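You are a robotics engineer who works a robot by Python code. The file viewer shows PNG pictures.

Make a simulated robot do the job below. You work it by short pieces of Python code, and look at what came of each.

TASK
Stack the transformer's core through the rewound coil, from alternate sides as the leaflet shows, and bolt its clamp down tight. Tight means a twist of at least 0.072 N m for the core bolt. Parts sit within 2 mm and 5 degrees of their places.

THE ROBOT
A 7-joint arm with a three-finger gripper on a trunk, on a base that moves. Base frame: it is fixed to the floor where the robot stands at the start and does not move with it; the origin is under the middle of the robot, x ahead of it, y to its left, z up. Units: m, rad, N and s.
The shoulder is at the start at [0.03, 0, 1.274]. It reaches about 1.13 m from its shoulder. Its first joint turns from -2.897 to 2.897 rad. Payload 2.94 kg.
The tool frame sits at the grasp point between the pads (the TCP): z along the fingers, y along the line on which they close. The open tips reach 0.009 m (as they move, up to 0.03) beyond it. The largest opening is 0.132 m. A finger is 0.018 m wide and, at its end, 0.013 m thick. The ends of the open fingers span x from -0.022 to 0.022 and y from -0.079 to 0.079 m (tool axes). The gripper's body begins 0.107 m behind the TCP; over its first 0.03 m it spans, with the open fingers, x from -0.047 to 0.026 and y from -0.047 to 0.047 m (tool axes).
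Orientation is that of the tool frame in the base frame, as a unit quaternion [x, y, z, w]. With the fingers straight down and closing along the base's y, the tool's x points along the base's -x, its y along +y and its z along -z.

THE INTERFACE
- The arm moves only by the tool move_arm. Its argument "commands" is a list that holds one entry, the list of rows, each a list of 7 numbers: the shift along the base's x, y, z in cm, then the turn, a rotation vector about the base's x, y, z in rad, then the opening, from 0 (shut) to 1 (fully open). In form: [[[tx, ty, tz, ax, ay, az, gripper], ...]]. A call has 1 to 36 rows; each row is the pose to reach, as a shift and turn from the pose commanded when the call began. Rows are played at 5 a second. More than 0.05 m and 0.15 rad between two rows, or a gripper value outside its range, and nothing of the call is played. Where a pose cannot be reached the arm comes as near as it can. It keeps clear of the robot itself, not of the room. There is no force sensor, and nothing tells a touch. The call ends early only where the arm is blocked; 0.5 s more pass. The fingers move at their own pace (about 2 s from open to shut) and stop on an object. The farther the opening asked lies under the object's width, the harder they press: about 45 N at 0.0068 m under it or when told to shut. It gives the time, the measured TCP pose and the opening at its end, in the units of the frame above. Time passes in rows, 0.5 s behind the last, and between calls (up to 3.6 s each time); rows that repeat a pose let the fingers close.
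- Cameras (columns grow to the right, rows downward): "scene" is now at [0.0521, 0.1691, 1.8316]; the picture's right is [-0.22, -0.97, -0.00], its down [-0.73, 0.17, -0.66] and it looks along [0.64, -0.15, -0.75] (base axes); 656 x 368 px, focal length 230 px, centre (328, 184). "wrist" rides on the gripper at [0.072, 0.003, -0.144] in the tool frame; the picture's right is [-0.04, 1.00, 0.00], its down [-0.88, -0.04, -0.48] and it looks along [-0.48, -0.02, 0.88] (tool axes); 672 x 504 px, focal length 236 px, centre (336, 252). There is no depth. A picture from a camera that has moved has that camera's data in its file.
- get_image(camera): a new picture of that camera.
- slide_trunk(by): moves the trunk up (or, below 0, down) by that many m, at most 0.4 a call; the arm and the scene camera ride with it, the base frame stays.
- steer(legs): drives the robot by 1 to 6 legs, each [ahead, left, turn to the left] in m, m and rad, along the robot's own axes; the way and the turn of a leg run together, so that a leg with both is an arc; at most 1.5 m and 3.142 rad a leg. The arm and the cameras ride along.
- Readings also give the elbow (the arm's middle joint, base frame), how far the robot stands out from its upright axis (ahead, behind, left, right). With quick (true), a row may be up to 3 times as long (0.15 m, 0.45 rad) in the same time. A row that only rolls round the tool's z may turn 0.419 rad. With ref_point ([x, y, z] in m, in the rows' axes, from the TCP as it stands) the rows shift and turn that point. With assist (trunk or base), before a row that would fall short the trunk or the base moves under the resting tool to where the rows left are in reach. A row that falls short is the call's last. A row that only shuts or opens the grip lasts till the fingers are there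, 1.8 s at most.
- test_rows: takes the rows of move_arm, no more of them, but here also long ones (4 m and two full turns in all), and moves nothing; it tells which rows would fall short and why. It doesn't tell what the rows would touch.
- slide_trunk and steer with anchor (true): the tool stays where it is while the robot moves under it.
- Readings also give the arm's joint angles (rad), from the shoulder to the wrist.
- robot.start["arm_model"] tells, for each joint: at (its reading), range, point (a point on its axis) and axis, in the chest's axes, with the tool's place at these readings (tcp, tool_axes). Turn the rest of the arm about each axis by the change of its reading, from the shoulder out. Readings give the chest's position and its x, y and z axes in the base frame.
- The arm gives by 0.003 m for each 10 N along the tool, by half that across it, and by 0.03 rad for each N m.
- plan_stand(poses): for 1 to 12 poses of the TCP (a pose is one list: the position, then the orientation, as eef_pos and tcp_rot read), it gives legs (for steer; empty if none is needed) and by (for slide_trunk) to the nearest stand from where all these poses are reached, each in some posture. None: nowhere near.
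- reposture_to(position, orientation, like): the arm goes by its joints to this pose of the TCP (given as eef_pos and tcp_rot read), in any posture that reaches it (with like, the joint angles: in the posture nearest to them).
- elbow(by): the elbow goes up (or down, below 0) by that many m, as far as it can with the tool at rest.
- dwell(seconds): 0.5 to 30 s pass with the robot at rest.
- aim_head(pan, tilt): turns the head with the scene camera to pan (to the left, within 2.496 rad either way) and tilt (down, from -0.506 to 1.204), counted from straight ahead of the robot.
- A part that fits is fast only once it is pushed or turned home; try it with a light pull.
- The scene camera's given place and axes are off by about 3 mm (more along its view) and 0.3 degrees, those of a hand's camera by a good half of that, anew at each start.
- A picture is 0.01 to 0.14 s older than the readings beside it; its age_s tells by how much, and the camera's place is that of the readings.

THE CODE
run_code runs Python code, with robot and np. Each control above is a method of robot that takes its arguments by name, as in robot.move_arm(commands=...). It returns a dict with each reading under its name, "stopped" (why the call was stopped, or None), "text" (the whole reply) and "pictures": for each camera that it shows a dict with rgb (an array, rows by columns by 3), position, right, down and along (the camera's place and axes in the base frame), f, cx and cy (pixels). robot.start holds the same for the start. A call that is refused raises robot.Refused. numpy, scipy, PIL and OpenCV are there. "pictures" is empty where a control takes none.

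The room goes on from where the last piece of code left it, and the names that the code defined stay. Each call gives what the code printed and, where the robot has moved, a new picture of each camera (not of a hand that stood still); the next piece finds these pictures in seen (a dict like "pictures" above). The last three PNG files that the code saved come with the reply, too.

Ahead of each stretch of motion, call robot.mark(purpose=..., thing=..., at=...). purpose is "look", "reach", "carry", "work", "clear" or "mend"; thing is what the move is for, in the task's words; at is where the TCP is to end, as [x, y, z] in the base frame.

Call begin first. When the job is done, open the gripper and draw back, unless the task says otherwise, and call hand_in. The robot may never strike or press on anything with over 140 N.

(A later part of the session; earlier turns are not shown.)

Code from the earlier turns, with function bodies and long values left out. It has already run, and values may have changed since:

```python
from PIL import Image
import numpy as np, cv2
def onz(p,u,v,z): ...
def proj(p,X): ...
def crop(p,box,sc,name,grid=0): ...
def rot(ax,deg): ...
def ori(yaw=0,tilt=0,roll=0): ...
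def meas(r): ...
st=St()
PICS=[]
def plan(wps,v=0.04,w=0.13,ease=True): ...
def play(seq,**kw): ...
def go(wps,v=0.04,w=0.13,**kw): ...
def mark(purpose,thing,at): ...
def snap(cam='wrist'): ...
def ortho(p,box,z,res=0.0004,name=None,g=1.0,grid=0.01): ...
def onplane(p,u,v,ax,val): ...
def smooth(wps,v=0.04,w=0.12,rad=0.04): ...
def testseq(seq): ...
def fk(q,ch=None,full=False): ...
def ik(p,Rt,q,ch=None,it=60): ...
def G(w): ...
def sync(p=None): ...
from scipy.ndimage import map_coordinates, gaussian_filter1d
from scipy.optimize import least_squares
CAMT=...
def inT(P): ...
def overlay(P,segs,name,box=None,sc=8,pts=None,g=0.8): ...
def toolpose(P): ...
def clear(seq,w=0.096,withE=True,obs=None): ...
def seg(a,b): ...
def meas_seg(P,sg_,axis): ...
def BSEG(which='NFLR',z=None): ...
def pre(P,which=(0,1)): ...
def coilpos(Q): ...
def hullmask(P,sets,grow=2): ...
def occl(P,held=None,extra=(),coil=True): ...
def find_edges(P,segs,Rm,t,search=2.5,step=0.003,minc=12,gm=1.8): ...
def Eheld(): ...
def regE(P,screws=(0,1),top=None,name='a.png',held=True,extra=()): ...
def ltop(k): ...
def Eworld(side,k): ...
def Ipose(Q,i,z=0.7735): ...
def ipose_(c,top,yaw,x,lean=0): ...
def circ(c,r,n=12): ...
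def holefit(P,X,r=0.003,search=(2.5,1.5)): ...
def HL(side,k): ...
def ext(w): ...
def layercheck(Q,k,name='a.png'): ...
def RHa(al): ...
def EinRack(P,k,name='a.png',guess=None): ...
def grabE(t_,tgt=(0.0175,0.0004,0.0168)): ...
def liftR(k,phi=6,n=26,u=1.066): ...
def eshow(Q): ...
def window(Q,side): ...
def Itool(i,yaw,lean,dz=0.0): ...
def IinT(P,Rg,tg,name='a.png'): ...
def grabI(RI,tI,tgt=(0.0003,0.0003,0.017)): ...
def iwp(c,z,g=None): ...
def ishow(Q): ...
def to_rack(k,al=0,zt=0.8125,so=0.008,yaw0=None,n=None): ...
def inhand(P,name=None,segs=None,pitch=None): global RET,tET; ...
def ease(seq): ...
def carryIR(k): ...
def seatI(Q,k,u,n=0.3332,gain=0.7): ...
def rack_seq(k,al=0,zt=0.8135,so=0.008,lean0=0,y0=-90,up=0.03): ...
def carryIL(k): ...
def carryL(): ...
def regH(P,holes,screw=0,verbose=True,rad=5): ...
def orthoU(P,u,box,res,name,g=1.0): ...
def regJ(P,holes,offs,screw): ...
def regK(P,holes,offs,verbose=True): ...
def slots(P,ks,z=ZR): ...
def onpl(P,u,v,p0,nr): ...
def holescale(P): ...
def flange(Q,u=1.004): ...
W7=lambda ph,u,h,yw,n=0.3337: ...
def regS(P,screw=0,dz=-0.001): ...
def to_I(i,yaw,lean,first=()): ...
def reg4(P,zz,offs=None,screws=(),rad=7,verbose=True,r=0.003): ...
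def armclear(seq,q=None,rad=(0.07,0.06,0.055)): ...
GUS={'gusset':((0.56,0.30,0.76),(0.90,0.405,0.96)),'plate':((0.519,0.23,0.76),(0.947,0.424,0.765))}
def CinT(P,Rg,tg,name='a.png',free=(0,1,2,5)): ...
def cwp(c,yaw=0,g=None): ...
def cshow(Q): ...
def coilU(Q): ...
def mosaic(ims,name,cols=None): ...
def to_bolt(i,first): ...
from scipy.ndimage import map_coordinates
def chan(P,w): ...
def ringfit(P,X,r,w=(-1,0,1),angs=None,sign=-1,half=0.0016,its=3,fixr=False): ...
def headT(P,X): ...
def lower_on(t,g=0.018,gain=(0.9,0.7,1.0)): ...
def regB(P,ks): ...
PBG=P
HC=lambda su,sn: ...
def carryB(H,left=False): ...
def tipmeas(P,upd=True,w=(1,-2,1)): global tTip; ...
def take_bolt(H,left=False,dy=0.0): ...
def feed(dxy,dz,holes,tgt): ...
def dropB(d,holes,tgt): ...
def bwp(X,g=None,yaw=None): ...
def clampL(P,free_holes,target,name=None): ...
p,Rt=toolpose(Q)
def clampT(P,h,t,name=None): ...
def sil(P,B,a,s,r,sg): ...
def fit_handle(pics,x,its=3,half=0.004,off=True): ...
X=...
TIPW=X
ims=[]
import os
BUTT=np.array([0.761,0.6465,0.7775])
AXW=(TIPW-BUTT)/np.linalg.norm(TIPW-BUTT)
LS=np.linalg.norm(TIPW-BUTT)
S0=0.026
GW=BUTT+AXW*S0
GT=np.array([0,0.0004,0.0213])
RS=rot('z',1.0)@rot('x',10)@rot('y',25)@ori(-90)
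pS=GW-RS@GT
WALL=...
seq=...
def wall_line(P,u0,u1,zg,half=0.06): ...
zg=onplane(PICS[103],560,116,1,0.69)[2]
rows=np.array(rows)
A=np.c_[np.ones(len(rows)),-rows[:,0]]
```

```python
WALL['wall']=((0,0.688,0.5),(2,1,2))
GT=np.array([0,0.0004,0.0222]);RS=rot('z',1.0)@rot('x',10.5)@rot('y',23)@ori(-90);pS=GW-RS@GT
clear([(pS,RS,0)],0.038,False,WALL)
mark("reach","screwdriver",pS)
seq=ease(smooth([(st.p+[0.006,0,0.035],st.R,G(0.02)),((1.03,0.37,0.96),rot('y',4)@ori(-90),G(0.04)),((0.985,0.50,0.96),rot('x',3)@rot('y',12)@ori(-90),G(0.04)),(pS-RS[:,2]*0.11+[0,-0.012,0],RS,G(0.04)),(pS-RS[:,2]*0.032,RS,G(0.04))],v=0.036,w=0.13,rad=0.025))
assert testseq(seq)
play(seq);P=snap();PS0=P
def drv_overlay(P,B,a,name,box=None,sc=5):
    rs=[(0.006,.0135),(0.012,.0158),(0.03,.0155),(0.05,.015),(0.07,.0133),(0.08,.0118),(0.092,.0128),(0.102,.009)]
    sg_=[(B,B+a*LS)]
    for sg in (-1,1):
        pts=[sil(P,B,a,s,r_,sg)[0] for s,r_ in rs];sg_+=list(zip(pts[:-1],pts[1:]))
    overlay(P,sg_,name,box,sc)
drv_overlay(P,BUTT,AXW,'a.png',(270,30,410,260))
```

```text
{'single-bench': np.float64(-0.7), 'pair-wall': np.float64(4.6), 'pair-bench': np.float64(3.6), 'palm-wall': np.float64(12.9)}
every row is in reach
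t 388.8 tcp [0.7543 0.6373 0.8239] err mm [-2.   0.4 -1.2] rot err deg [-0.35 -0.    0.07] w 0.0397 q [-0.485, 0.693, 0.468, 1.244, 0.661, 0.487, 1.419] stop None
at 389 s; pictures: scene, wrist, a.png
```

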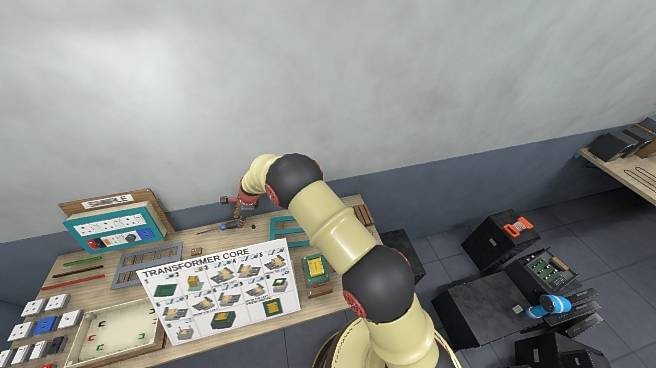

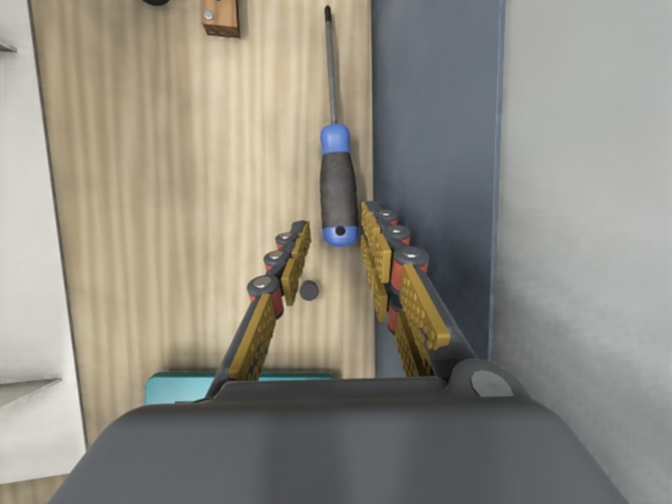

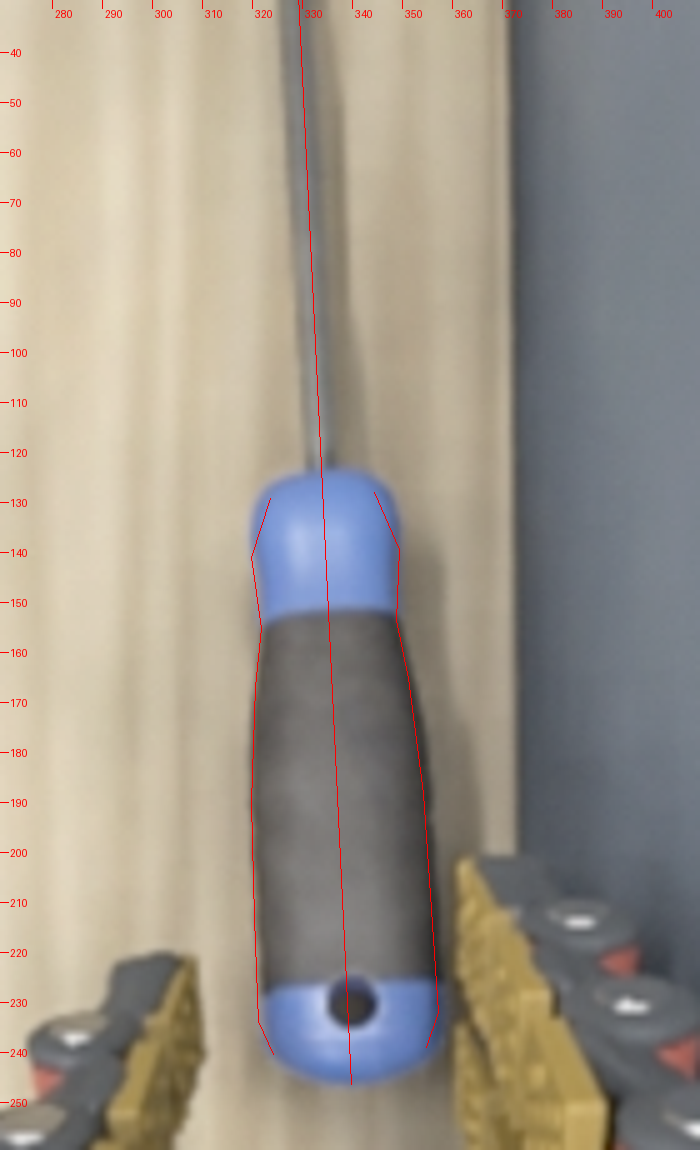

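```python
def widths(P,B,a,ss,r0=0.015,half=0.004):
    out=[]
    g=[P['rgb'][...,c].astype(float) for c in range(3)]
    for s in ss:
        e=[]
        for sg in (-1,1):
            c=B+a*s;v=c-P['position'];v-=a*(v@a);v/=np.linalg.norm(v);w=np.cross(a,v)*sg
            rr=np.interp(s,[0.006,.012,.03,.05,.07,.08,.092,.1,.106,.2],[.0135,.0158,.0155,.015,.0133,.0118,.0128,.011,.0022,.0022])
            t=np.arange(max(0,rr-half),rr+half,0.00005);uv=proj(P,c+np.outer(t,w))
            y=np.sqrt(sum(gaussian_filter1d(map_coordinates(gg,[uv[:,1],uv[:,0]],order=3),5,order=1)**2 for gg in g));e.append(t[np.argmax(y)])
        out.append((s,e[0]+e[1],(e[1]-e[0])/2))
    out=np.array(out);print('w dir',w.round(2));print((out*1000).round(1).T);return out
o=widths(P,BUTT,AXW,[.008,.012,.016,.02,.025,.03,.035,.04,.05,.06,.07,.08,.09,.12,.15,.18,.195])
print(proj(P,TIPW));pp,Rr=toolpose(P);print('G in tool',(Rr.T@(GW-pp))*1000,Rr.T@AXW)
crop(P,(310,0,350,40),20,'a.png',5)
```

```text
w dir [ 0.03 -0.98 -0.17]
[[  8.   12.   16.   20.   25.   30.   35.   40.   50.   60.   70.   80.   90.  120.  150.  180.  195. ]
 [ 28.6  29.4  30.   34.3  31.7  32.4  31.8  32.2  32.   30.7  27.8  24.1  23.2   3.6   9.2   8.8   5.4]
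 [  0.    0.1   0.2  -2.   -0.8  -0.7  -0.7  -0.5  -0.6  -0.5  -0.5  -0.3   0.7   1.2  -1.2  -0.8   0.6]]
[327.948    3.5389]
G in tool [ 1.6102  2.9189 54.9747] [ 0.8991 -0.011   0.4375]
at 389 s; pictures: a.png
```

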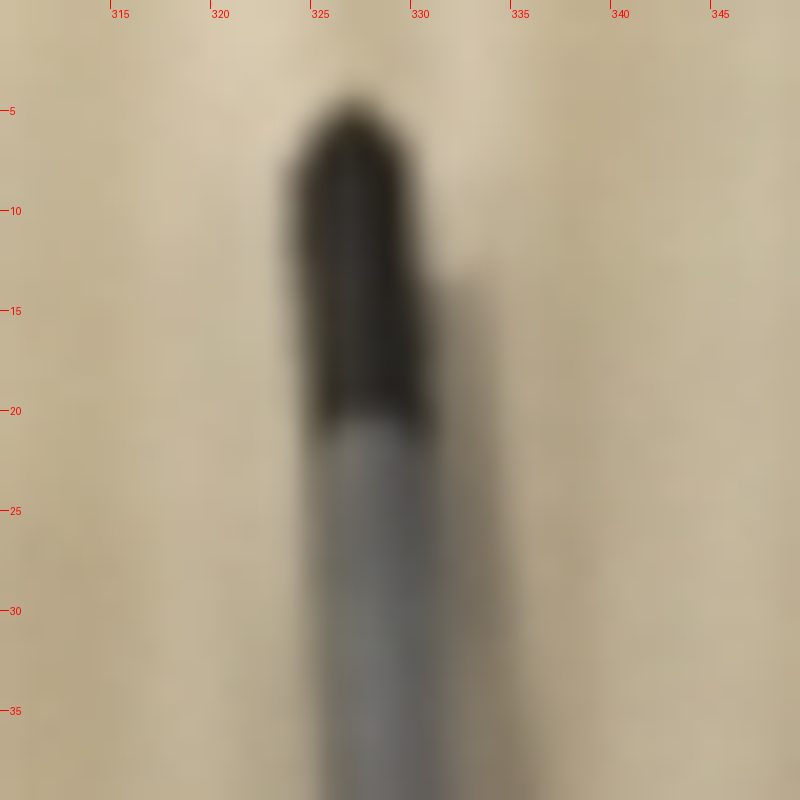

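```python
S0=0.031;GW=BUTT+AXW*S0
g_=Rr.T@(GW-pp)+[0,0.0005,0];dt=g_-GT;print(dt*1000)
p0=st.p.copy()
seq=ease(plan([(p0+st.R@np.array([dt[0]*0.7,dt[1]*0.8,0.012]),None,G(0.039)),(p0+st.R@np.array([dt[0],dt[1]*0.8,dt[2]-0.001]),None,G(0.039))],v=0.012))
play(seq);P=snap();PS1=P;pp,Rr=toolpose(P);print('G in tool',(Rr.T@(GW-pp))*1000,Rr.T@AXW)
drv_overlay(P,BUTT,AXW,'a.png',(270,80,410,280))
```

```text
[ 6.1059  2.9641 34.9624]
t 390.2 tcp [0.7367 0.644  0.798 ] err mm [-0.6 -0.2  0.8] rot err deg [-0.25  0.03  0.05] w 0.0397 q [-0.504, 0.77, 0.452, 1.182, 0.658, 0.478, 1.438] stop None
G in tool [-1.242  -1.0433 24.0884] [ 0.8984 -0.0113  0.4391]
at 390 s; pictures: scene, wrist, a.png
```

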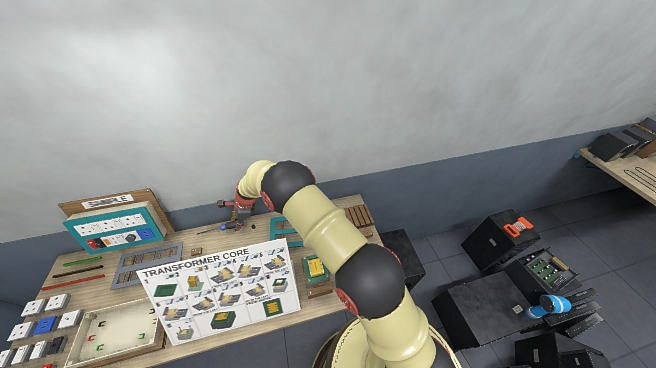

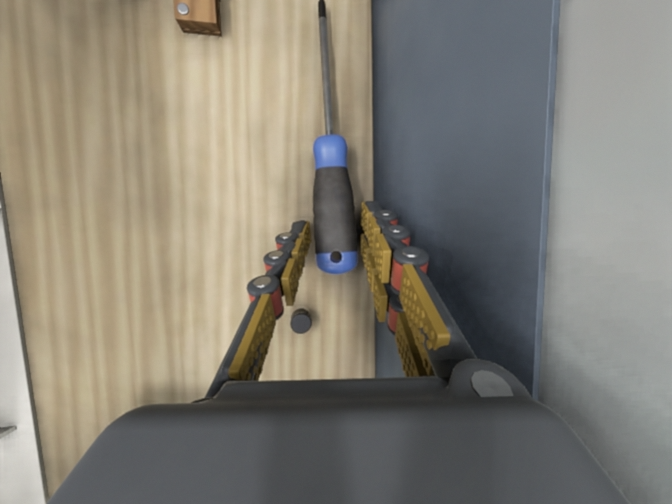

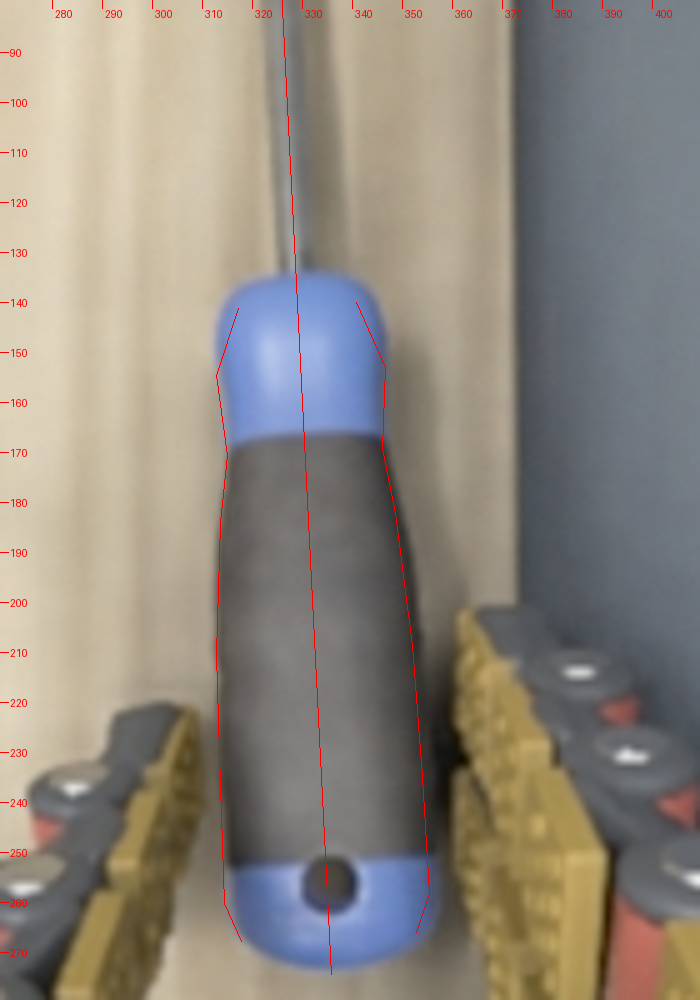

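```python
go([(st.p+st.R@np.array([-0.0005,-0.0005,0.002]),None,G(0.035))]);go([(None,None,G(0.0265))])
P=snap();PS2=P;pp,Rr=toolpose(P);print('G in tool',(Rr.T@(GW-pp))*1000,Rr.T@AXW)
GRASP=(st.p.copy(),st.R.copy(),meas(st.r))
drv_overlay(P,BUTT,AXW,'a.png',(270,0,410,280),4)
```

```text
t 391.1 tcp [0.7366 0.6446 0.7951] err mm [-0.5  0.6  0. ] rot err deg [ 0.23  0.34 -0.16] w 0.0346 q [-0.504, 0.768, 0.463, 1.183, 0.675, 0.464, 1.421] stop None
t 392.5 tcp [0.7364 0.6457 0.7962] err mm [-0.7  1.6  1.1] rot err deg [ 0.16  0.2  -0.16] w 0.0319 q [-0.504, 0.773, 0.457, 1.18, 0.667, 0.468, 1.429] stop None
G in tool [-1.2247 -1.9596 21.6291] [ 0.8978 -0.012   0.4402]
at 393 s; pictures: scene, wrist, a.png
```

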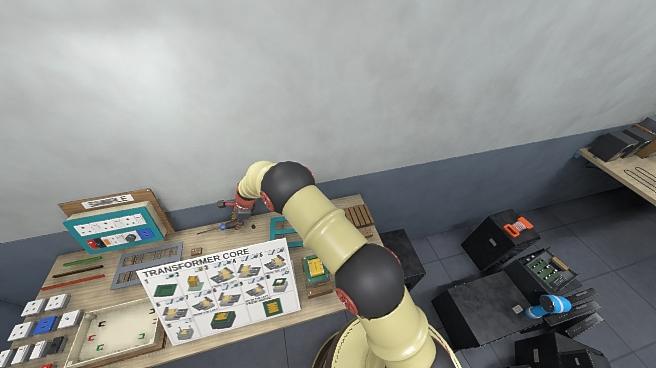

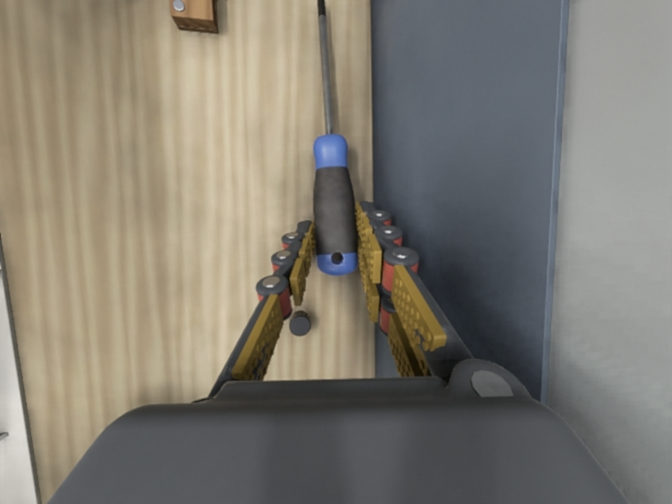

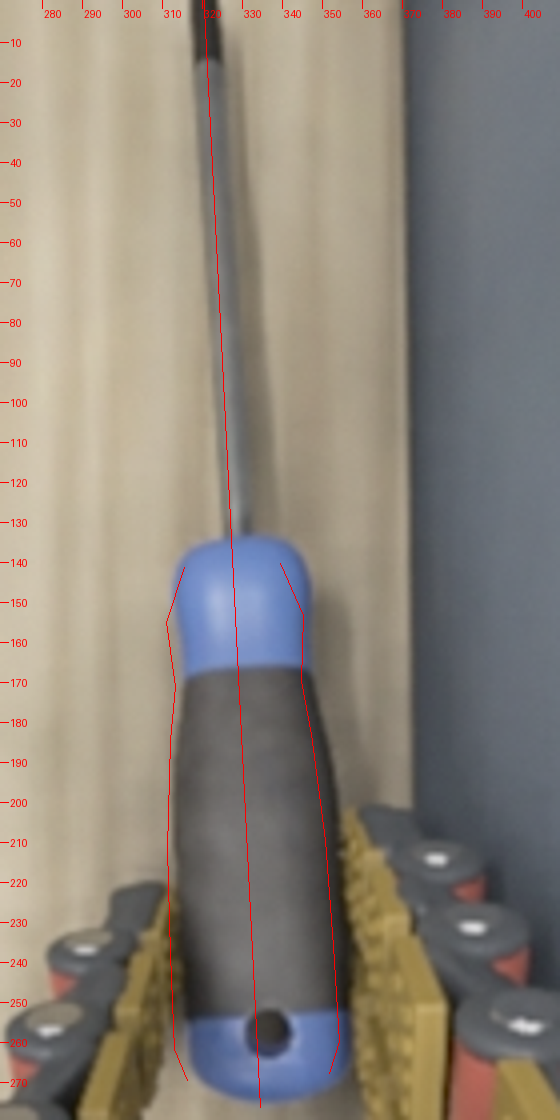

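```python
GT=np.array([-0.0012,0.0003,0.0216]);aT=np.array([0.8975,-0.025,0.4402]);aT/=np.linalg.norm(aT);LG=LS-S0
tD=GT+aT*LG;print(tD,LG)
def dwp(tip,Rt): return (np.array(tip,float)-Rt@tD,Rt,st.g)
Rl=lambda l: rot('y',l)@ori(-90)
sync();p0=st.p.copy()
mark("carry","screwdriver",dwp((1.337,0.53,0.773),Rl(-20))[0])
seq=plan([(p0+[0.002,-0.004,0.016],None,None)],v=0.016);st.p=seq[-1][0]
seq+=ease(smooth([(p0+[0.015,-0.03,0.07],st.R,st.g),dwp((0.85,0.565,0.855),rot('x',3)@Rl(14)),dwp((1.31,0.532,0.835),Rl(-17)),dwp((1.348,0.53,0.81),Rl(-20)),dwp((1.343,0.53,0.774),Rl(-20))],v=0.04,w=0.13,rad=0.018));st.p=p0
clear(seq,0.032,False,WALL);armclear(seq)
tips=np.array([p+Rt@tD for p,Rt,g in seq]);print(tips.round(3)[::2])
assert testseq(seq)
play(seq);P=snap();PD0=P
pp,Rr=toolpose(P);drv_overlay(P,pp+Rr@(GT-aT*S0),Rr@aT,'a.png',(270,0,410,280),4)
```

```text
[ 0.156  -0.0041  0.0987] 0.17514332307892078
{'single-bench': np.float64(7.8), 'pair-wall': np.float64(6.0), 'pair-bench': np.float64(11.0), 'palm-wall': np.float64(11.7)}
arm-leaf 114 arm-wall 12 q end [ 0.33  0.38  0.48  1.55 -0.52  0.68  1.61] j6 min 0.48
[[0.555 0.643 0.775]
 [0.564 0.624 0.817]
 [0.625 0.605 0.84 ]
 [0.703 0.591 0.845]
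 [0.782 0.577 0.85 ]
 [0.861 0.564 0.854]
 [0.946 0.558 0.848]
 [1.033 0.552 0.843]
 [1.121 0.546 0.839]
 [1.211 0.539 0.836]
 [1.302 0.533 0.833]
 [1.342 0.53  0.788]
 [1.343 0.53  0.774]]
every row is in reach
t 398.5 tcp [1.4576 0.5324 0.9181] err mm [ 1.7 -1.7 -2. ] rot err deg [-0.19  0.3   0.13] w 0.0319 q [0.33, 0.354, 0.496, 1.553, -0.529, 0.679, 1.613] stop None
at 399 s; pictures: scene, wrist, a.png
```

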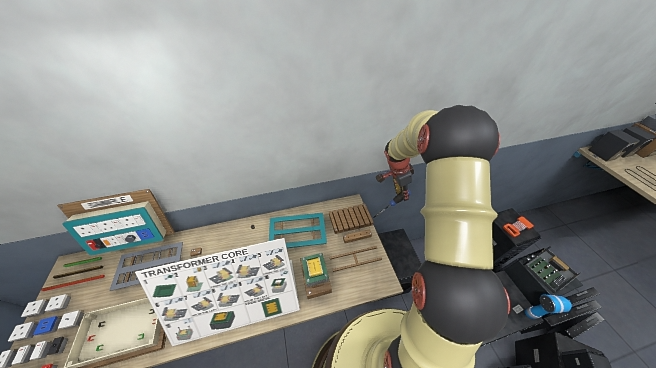

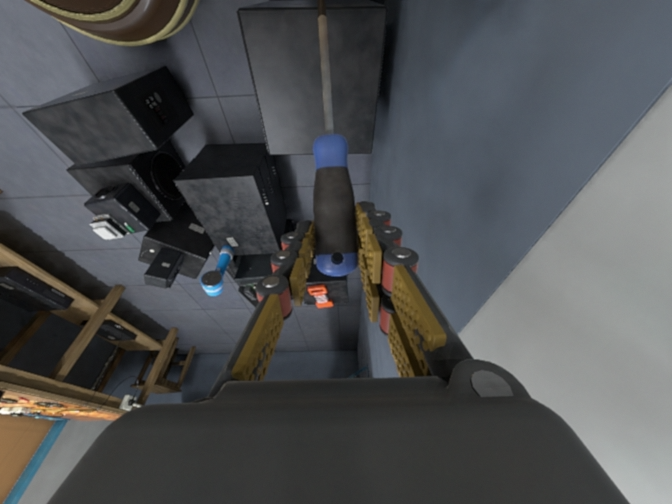

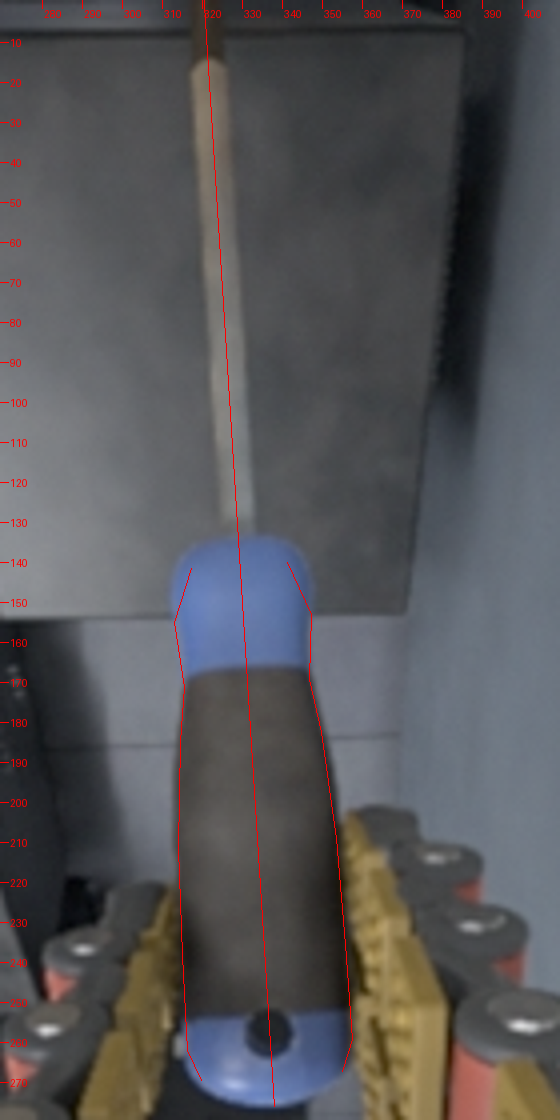

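```python
Sc=snap('scene');pp,Rr=meas(st.r)
tip=pp+Rr@tD;print(tip)
segs=[(pp+Rr@GT,tip),(np.array([1.3315,.497,.787]),np.array([1.3315,.602,.787])),(np.array([1.3315,.497,.7605]),np.array([1.3315,.497,.787])),(np.array([1.332,.2,.7605]),np.array([1.332,.683,.7605]))]
overlay(Sc,segs,'a.png',(345,175,425,245),12)
ortho(PICS[[i for i,p in enumerate(PICS) if p is PBG][0]],(1.27,0.47,1.36,0.62),0.787,0.0002,'b.png')
```

```text
[1.344  0.5276 0.7726]
at 399 s; pictures: a.png, b.png
```

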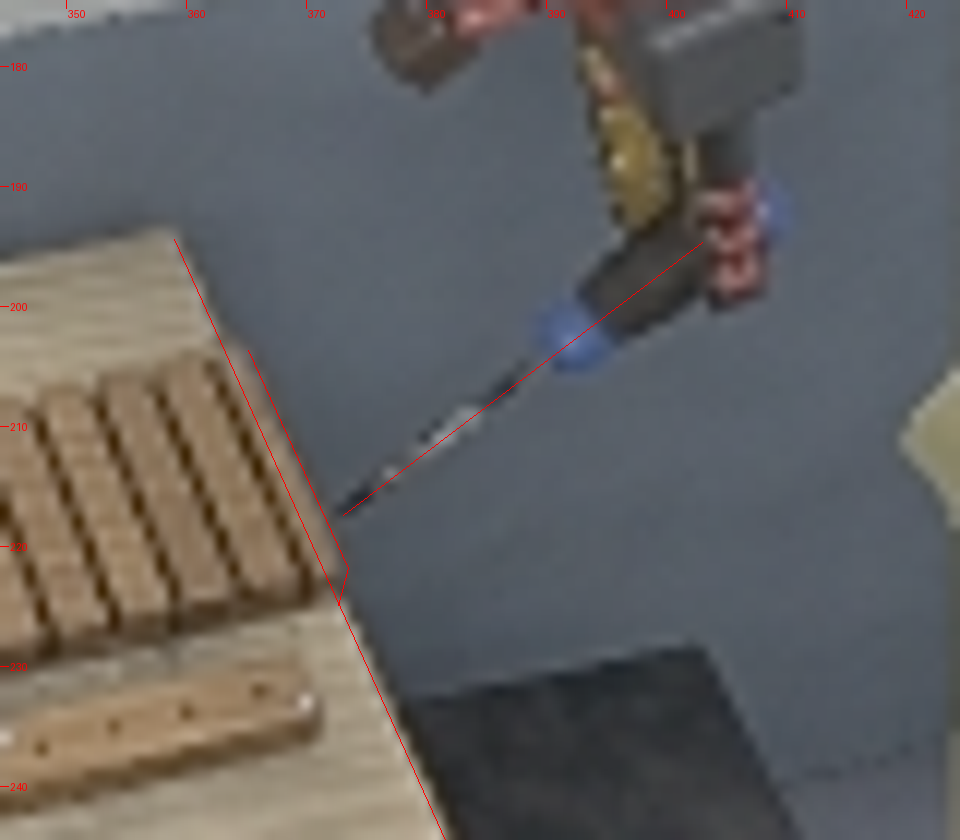

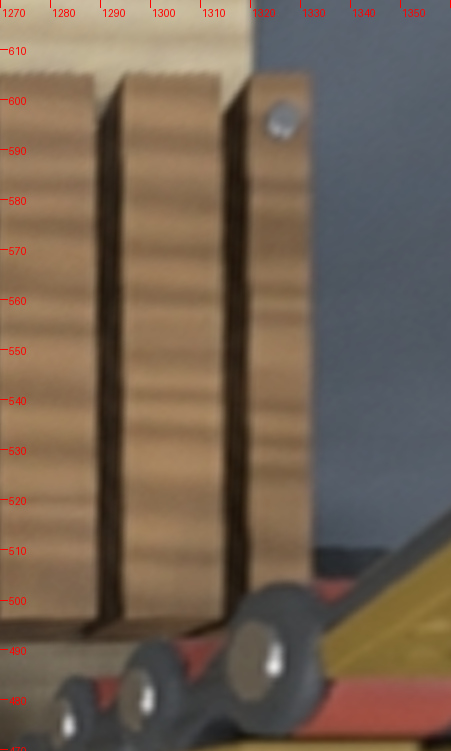

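```python
def arcpose(e,lean,tipu,tipz=0.775,n=0.534):
    Gw=np.array([tipu+LG*np.cos(np.radians(e)),n,tipz+LG*np.sin(np.radians(e))]);Rt=Rl(lean);return (Gw-Rt@GT,Rt,st.g)
aw=st.R@aT;e0=np.degrees(np.arcsin(-aw[2]));print(e0,st.p+st.R@GT)
mark("work","screwdriver",arcpose(90,0,1.334)[0])
seq=plan([arcpose(e0,-20,1.332)],v=0.008)+[arcpose(e0+(68-e0)*t,-20+11*t,1.332+0.0012*t) for t in np.linspace(0,1,10)[1:]]
assert testseq(seq)
play(seq);P=snap();PD1=P
def drvfit(P,th,name='a.png'):
    pp,Rr=toolpose(P);a=np.array([np.sin(np.radians(th)),aT[1],np.cos(np.radians(th))]);a/=np.linalg.norm(a)
    drv_overlay(P,pp+Rr@(GT-a*S0),Rr@a,name,(270,60,410,300),4)
drvfit(P,31)
```

```text
46.10810371212217 [1.4643 0.5344 0.9002]
every row is in reach
t 401.0 tcp [1.3963 0.5334 0.9576] err mm [ 2.1 -0.3 -0.9] rot err deg [-0.19 -0.25  0.02] w 0.0318 q [0.307, 0.3, 0.436, 1.585, -0.218, 0.777, 1.384] stop None
at 401 s; pictures: scene, wrist, a.png
```

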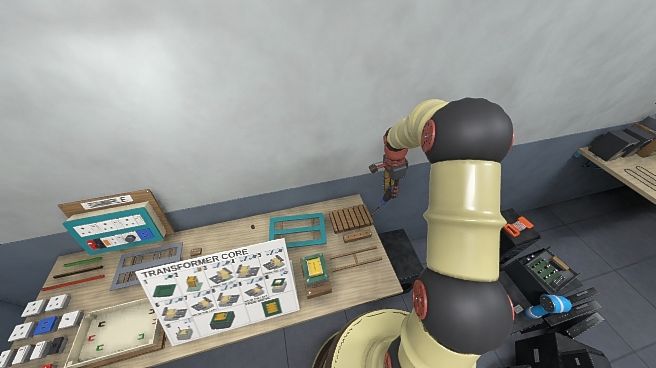

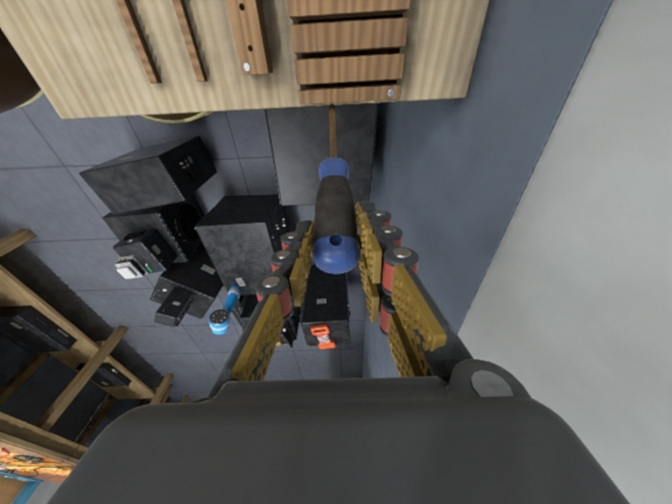

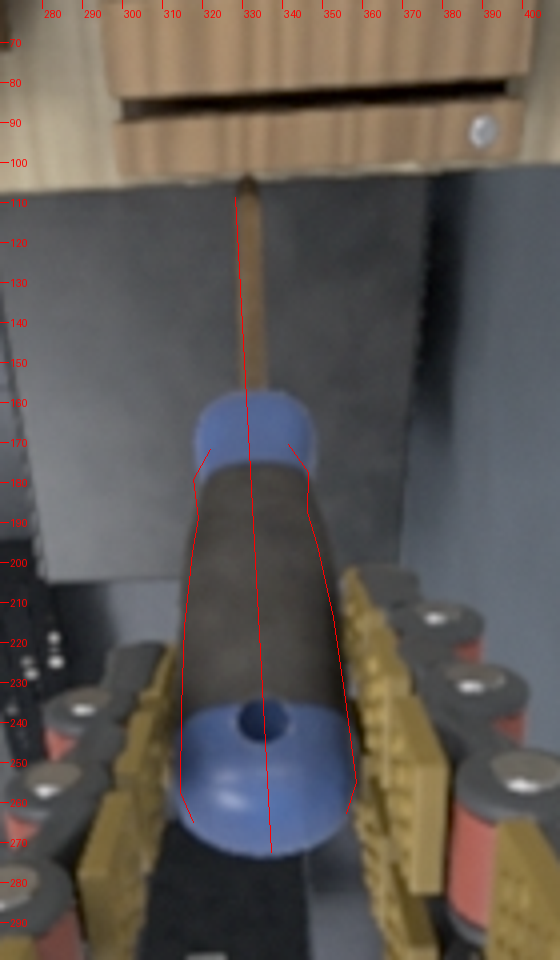

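```python
def s_of(P,uv,h):
    pp,Rr=toolpose(P);up=np.cross(Rr[:,1],AXW);up*=np.sign(up[2]);up/=np.linalg.norm(up)
    X=onpl(P,*uv,BUTT+up*h,up);return (X-BUTT)@AXW
FH=dict(hole=.0145,b1=.0152,b2=.0118,tip=0)
for P_,ft in ((PS0,dict(hole=(340,229.8),b1=(338,225.7),b2=(334,152),tip=(327.2,4))),(PS1,dict(hole=(335.7,256.5),b1=(334,251.5),b2=(330,166.5)))):
    print({k:round(s_of(P_,uv,FH[k])*1000,1) for k,uv in ft.items()})
crop(P,(305,95,365,280),6,'a.png',5)
```

```text
{'hole': np.float64(13.9), 'b1': np.float64(17.3), 'b2': np.float64(77.9), 'tip': np.float64(205.8)}
{'hole': np.float64(14.8), 'b1': np.float64(18.5), 'b2': np.float64(79.1)}
at 401 s; pictures: a.png
```

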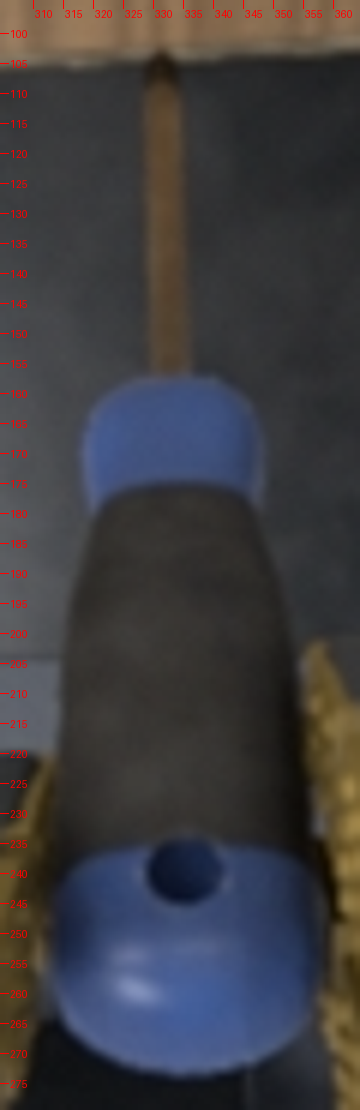

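```python
FS=dict(hole=.0143,b1=.0179,b2=.0785,tip=LS)
def drvpose(P,ft,x0,wid=None):
    T_=inT(P)
    def geom(x):
        a=np.array([np.sin(x[2]),x[4],np.cos(x[2])]);a/=np.linalg.norm(a);up=np.array([np.cos(x[2]),0,-np.sin(x[2])]);Gp=np.array([x[0],x[3],x[1]]);return Gp,a,up
    def f(x):
        Gp,a,up=geom(x);r=[]
        for k,uv in ft.items(): r+=list(proj(T_,Gp+a*(FS[k]-S0)+up*FH[k])-uv)
        for s,(w,px) in (wid or {}).items():
            c=Gp+a*(s-S0);r.append(0.7*(np.linalg.norm(proj(T_,c+[0,w/2,0])-proj(T_,c-[0,w/2,0]))-px))
        return np.r_[r,(x[1]-x0[1])/0.01*0.5]
    so=least_squares(f,x0,x_scale=[1e-3,1e-3,1e-2,1e-3,1e-2]);Gp,a,up=geom(so.x)
    print('G',(Gp*1000).round(1),'theta %.1f'%np.degrees(so.x[2]),'tip',((Gp+a*LG)*1000).round(1),'res',so.fun.round(1));return Gp,a
for P_,nm in ((PS1,'PS1'),(PD0,'PD0'),(PD1,'PD1')):
    g=chan(P_,(-1,0,1))
    print(nm,[ (r_,int((g[r_,305:365]>(g[r_,305:365].max()+np.median(g[r_,300:308]))/2).sum())) for r_ in ((148,152,256,260) if nm!='PD1' else (168,172,250,254))])
drvpose(PD0,dict(hole=(336.3,257.5),b1=(335,252.5),b2=(331,166)),[0,.0216,1.1,0,-.02])
Gn,an=drvpose(PD1,dict(hole=(335.1,239.6),b1=(335,235.3),b2=(332.5,174.7),tip=(331.3,102.8)),[0,.0216,0.55,0,0])
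pp,Rr=toolpose(PD1);print(pp+Rr@(Gn+an*LG))
```

```text
PS1 [(148, 34), (152, 33), (256, 30), (260, 34)]
PD0 [(148, 34), (152, 33), (256, 36), (260, 38)]
PD1 [(168, 28), (172, 28), (250, 45), (254, 44)]
G [-0.1  0.  21.8] theta 64.3 tip [157.7  -2.6  97.8] res [-0.5  0.   0.5 -0.  -0.   0.   0. ]
G [ 2.8  0.3 20.1] theta 31.6 tip [ 94.7  -0.7 169.2] res [-0.1  0.4 -0.2 -0.4  0.6  0.1 -0.2 -0.  -0.1]
[1.3307 0.5304 0.7781]
at 401 s; pictures: none, as the robot has not moved
```

```python
CT_=np.array([0.005,0.0003,0.0242]);LC=0.170
def arcpose(e,lean,tipu,tipz=0.777,n=0.534):
    Gw=np.array([tipu+LC*np.cos(np.radians(e)),n,tipz+LC*np.sin(np.radians(e))]);Rt=Rl(lean);return (Gw-Rt@CT_,Rt,st.g)
cw=st.p+st.R@CT_;print(cw,arcpose(68,-9,1.3332)[0],st.p)
offs=st.p-arcpose(68,-9,1.3332)[0]
seq=[arcpose(68+19*t,-9+9*t,1.3332+0.0006*t) for t in np.linspace(0,1,9)[1:]]
seq=ease([(p+offs*np.array([1,1,0.5]),Rt,g) for p,Rt,g in seq])
assert testseq(seq)
play(seq);P=snap();PD2=P
crop(P,(295,160,375,280),9,'a.png',5)
```

```text
[1.3931 0.534  0.9339] [1.398  0.5337 0.9593] [1.3942 0.5337 0.9585]
every row is in reach
t 403.3 tcp [1.3452 0.5308 0.9693] err mm [ 1.3 -2.9 -1.3] rot err deg [-0.03  0.11 -0.2 ] w 0.0319 q [0.297, 0.281, 0.421, 1.599, 0.003, 0.838, 1.244] stop None
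at 403 s; pictures: scene, wrist, a.png
```

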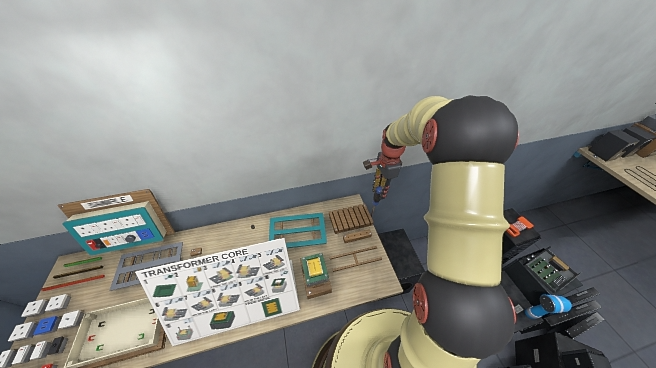

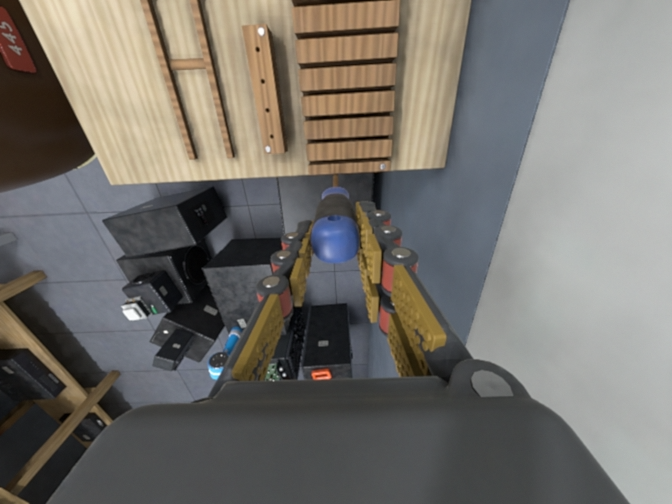

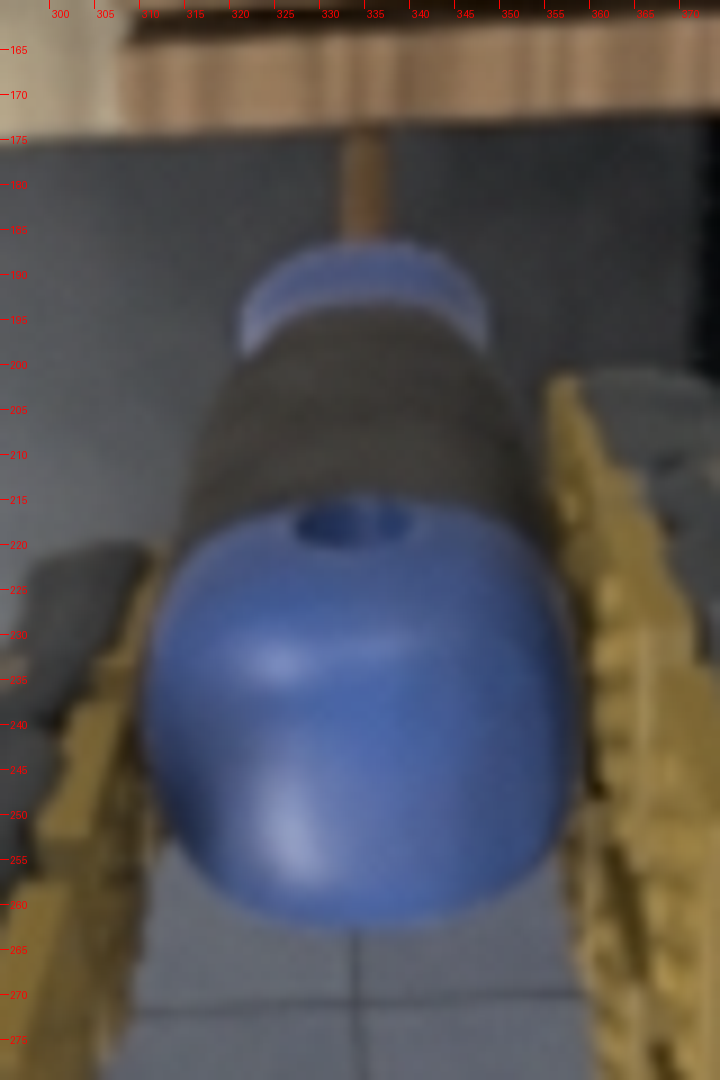

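```python
print(FS,FH,S0,LG,LS,CT_,LC)
print(PD2.keys(), PD2['tcp'], toolpose(PD2))
crop(PD2,(286,150,386,290),7,'a.png',10)
Image.fromarray(PD2['rgb']).save('b.png')
Ps=snap('scene'); Image.fromarray(Ps['rgb']).resize((1312,736),Image.BICUBIC).save('c.png')
print(CAMT)
```

```text
{'hole': 0.0143, 'b1': 0.0179, 'b2': 0.0785, 'tip': np.float64(0.20614332307892078)} {'hole': 0.0145, 'b1': 0.0152, 'b2': 0.0118, 'tip': 0} 0.031 0.17514332307892078 0.20614332307892078 [0.005  0.0003 0.0242] 0.17
dict_keys(['position', 'right', 'down', 'along', 'f', 'cx', 'cy', 'age_s', 'rgb', 'tcp', 'R', 'w']) [1.3452 0.5308 0.9693] (array([1.3467, 0.5298, 0.9702]), array([[-1.    ,  0.0046, -0.0011],
       [ 0.0046,  1.    ,  0.0004],
       [ 0.0011,  0.0004, -1.    ]]))
{'position': array([ 0.0735,  0.004 , -0.1427]), 'right': array([-0.043 ,  0.9991,  0.0004]), 'down': array([-0.8788, -0.0376, -0.4758]), 'along': array([-0.4753, -0.0208,  0.8796]), 'f': 236.5, 'cx': 336.0, 'cy': 252.0}
at 403 s; pictures: a.png, b.png, c.png
```

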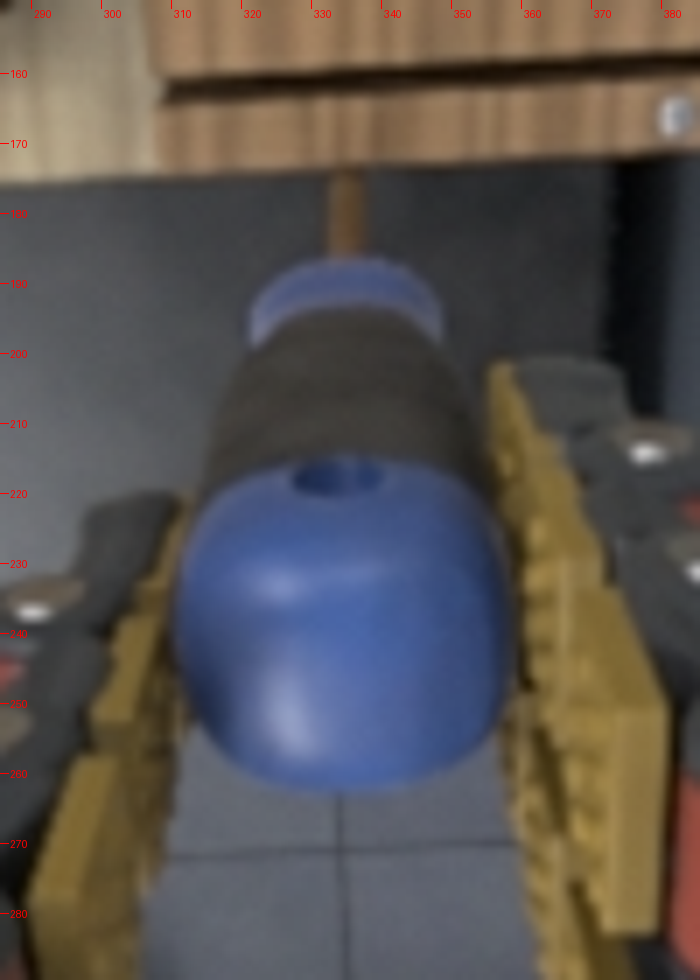

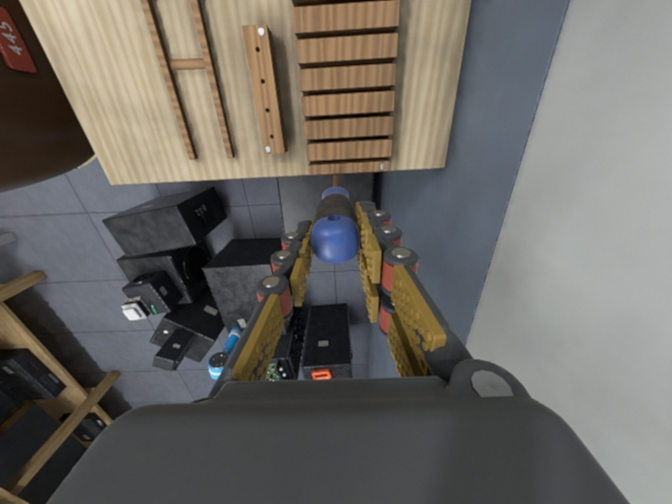

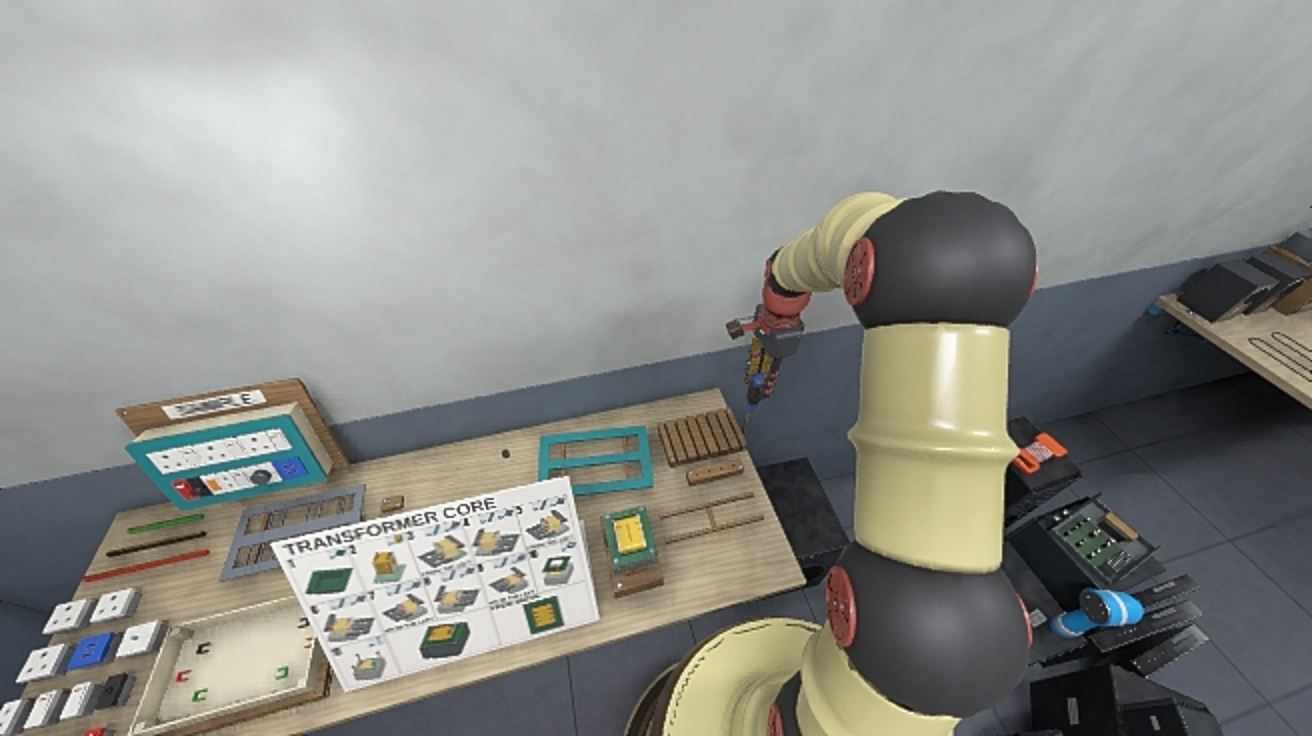

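```python
T_=inT(PD2)
for z in (0.1,0.15,0.184,0.194): print(z,proj(T_,[0,0,z]).round(1),proj(T_,[0.005,0,z]).round(1),proj(T_,[0.012,0,z]).round(1))
Gp,a=drvpose(PD2,dict(hole=(333.7,217.7),b2=(334.5,192.7)),[0.005,.0216,0.06,0,0])
print(a)
# rack edge intersection
print(onz(PD2,(335.2,173.3),0.787) if True else '')
pt,Rt=toolpose(PD2)
X=onz(PD2,(335.2,173.3),0.787); print(Rt.T@(X-pt))
B=Gp-a*S0
drv_overlay(T_,B,a,'a.png',(286,150,386,290),7)
```

```text
0.1 [335.3 203.7] [335.1 199. ] [334.8 192.3]
0.15 [335.4 191.7] [335.2 187.7] [335.  181.8]
0.184 [335.5 185.5] [335.3 181.7] [335.1 176.4]
0.194 [335.5 183.8] [335.3 180.2] [335.1 175. ]
G [ 5.9  0.2 21.6] theta 2.4 tip [ 13.2   0.5 196.6] res [0. 0. 0. 0. 0.]
[0.0416 0.0022 0.9991]
Traceback (most recent call last):
  File "code211", line 6, in <module>
    print(onz(PD2,(335.2,173.3),0.787) if True else '')
          ~~~^^^^^^^^^^^^^^^^^^^^^^^^^
TypeError: onz() missing 1 required positional argument: 'z'
at 403 s; pictures: none, as the robot has not moved
```

```python
pt,Rt=toolpose(PD2)
X=onz(PD2,335.2,173.3,0.787); print(X,Rt.T@(X-pt))
B=Gp-a*S0
drv_overlay(T_,B,a,'a.png',(286,150,386,290),7)
Ps=PICS[-1]
Bw=pt+Rt@B; aw=Rt@a
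overlay(Ps,[(Bw,Bw+aw*LS)],'b.png',(350,165,400,230),14)
crop(Ps,(350,165,400,230),14,'c.png',10)
```

```text
[1.3304 0.5303 0.787 ] [0.0161 0.0003 0.1832]
at 403 s; pictures: a.png, b.png, c.png
```

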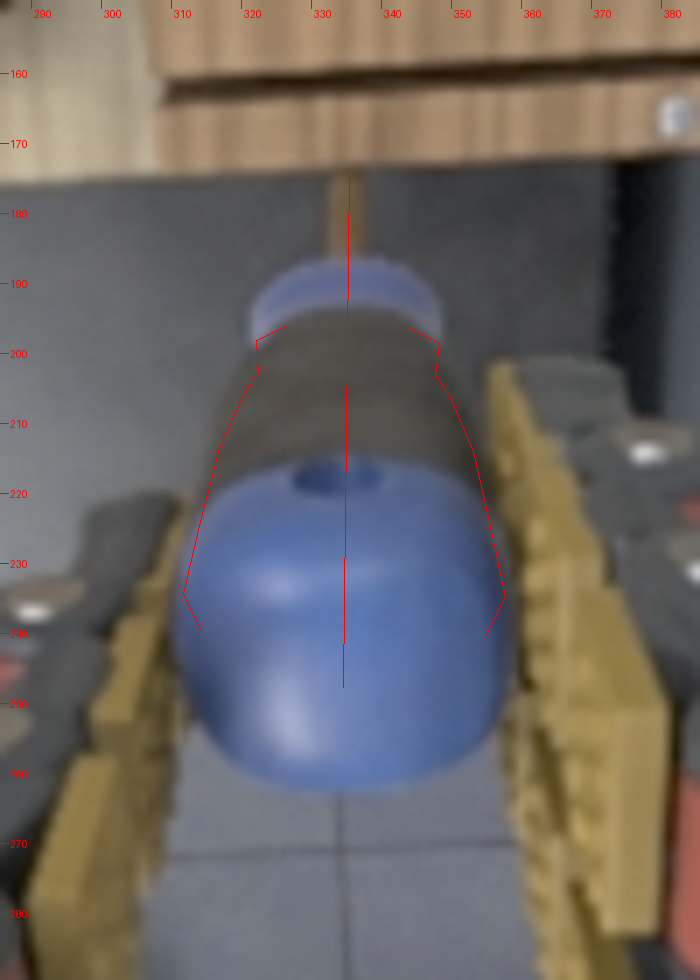

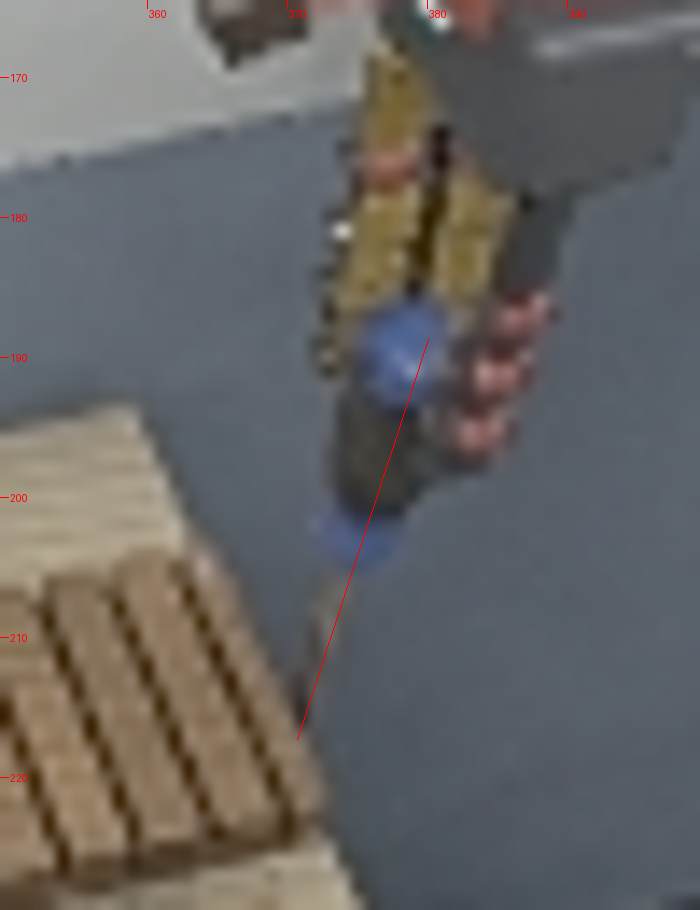

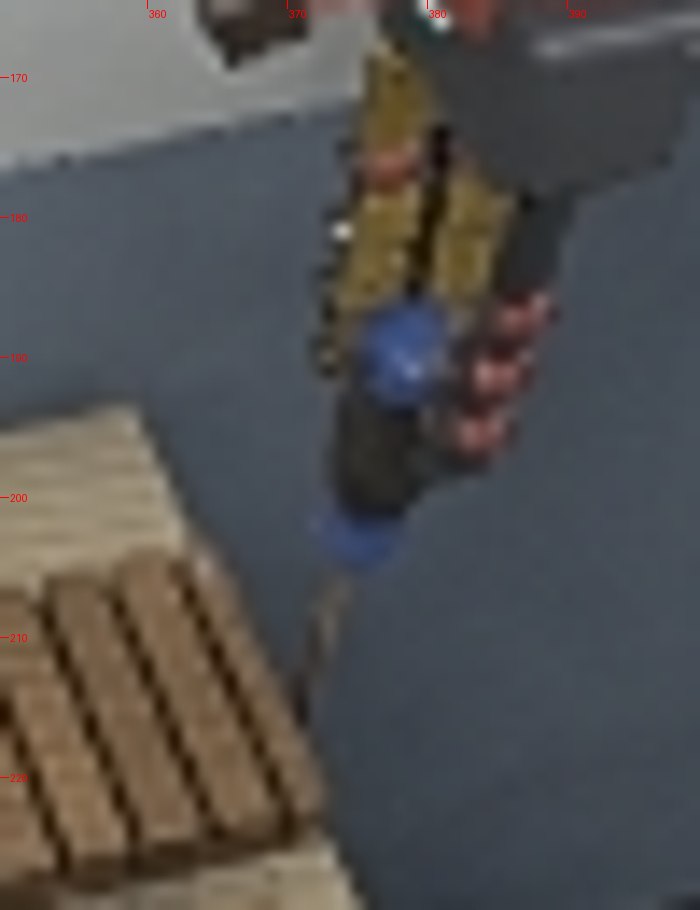

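```python
print(st.p, st.R.round(4), meas(st.r))
p0=st.p.copy()
mark('work','screwdriver',p0+[-0.0155,0,0])
go([(p0+[-0.0155,0,0],None,None,0.005)])
PD3=snap('wrist')
pt,Rt=toolpose(PD3);print(pt,Rt.round(4))
crop(PD3,(286,150,386,290),7,'a.png',10)
```

```text
[1.3439 0.5337 0.9706] [[-1. -0. -0.]
 [-0.  1.  0.]
 [-0. -0. -1.]] (array([1.3452, 0.5308, 0.9693]), array([[-1.    ,  0.0035, -0.0019],
       [ 0.0035,  1.    , -0.0006],
       [ 0.0019, -0.0006, -1.    ]]))
t 404.5 tcp [1.3291 0.5321 0.9706] err mm [ 0.7 -1.6  0. ] rot err deg [ 0.  -0.  -0.2] w 0.0319 q [0.269, 0.269, 0.424, 1.613, 0.002, 0.829, 1.272] stop None
[1.3301 0.5309 0.9711] [[-1.      0.0028 -0.0009]
 [ 0.0028  1.      0.0014]
 [ 0.0009  0.0014 -1.    ]]
at 404 s; pictures: scene, wrist, a.png
```

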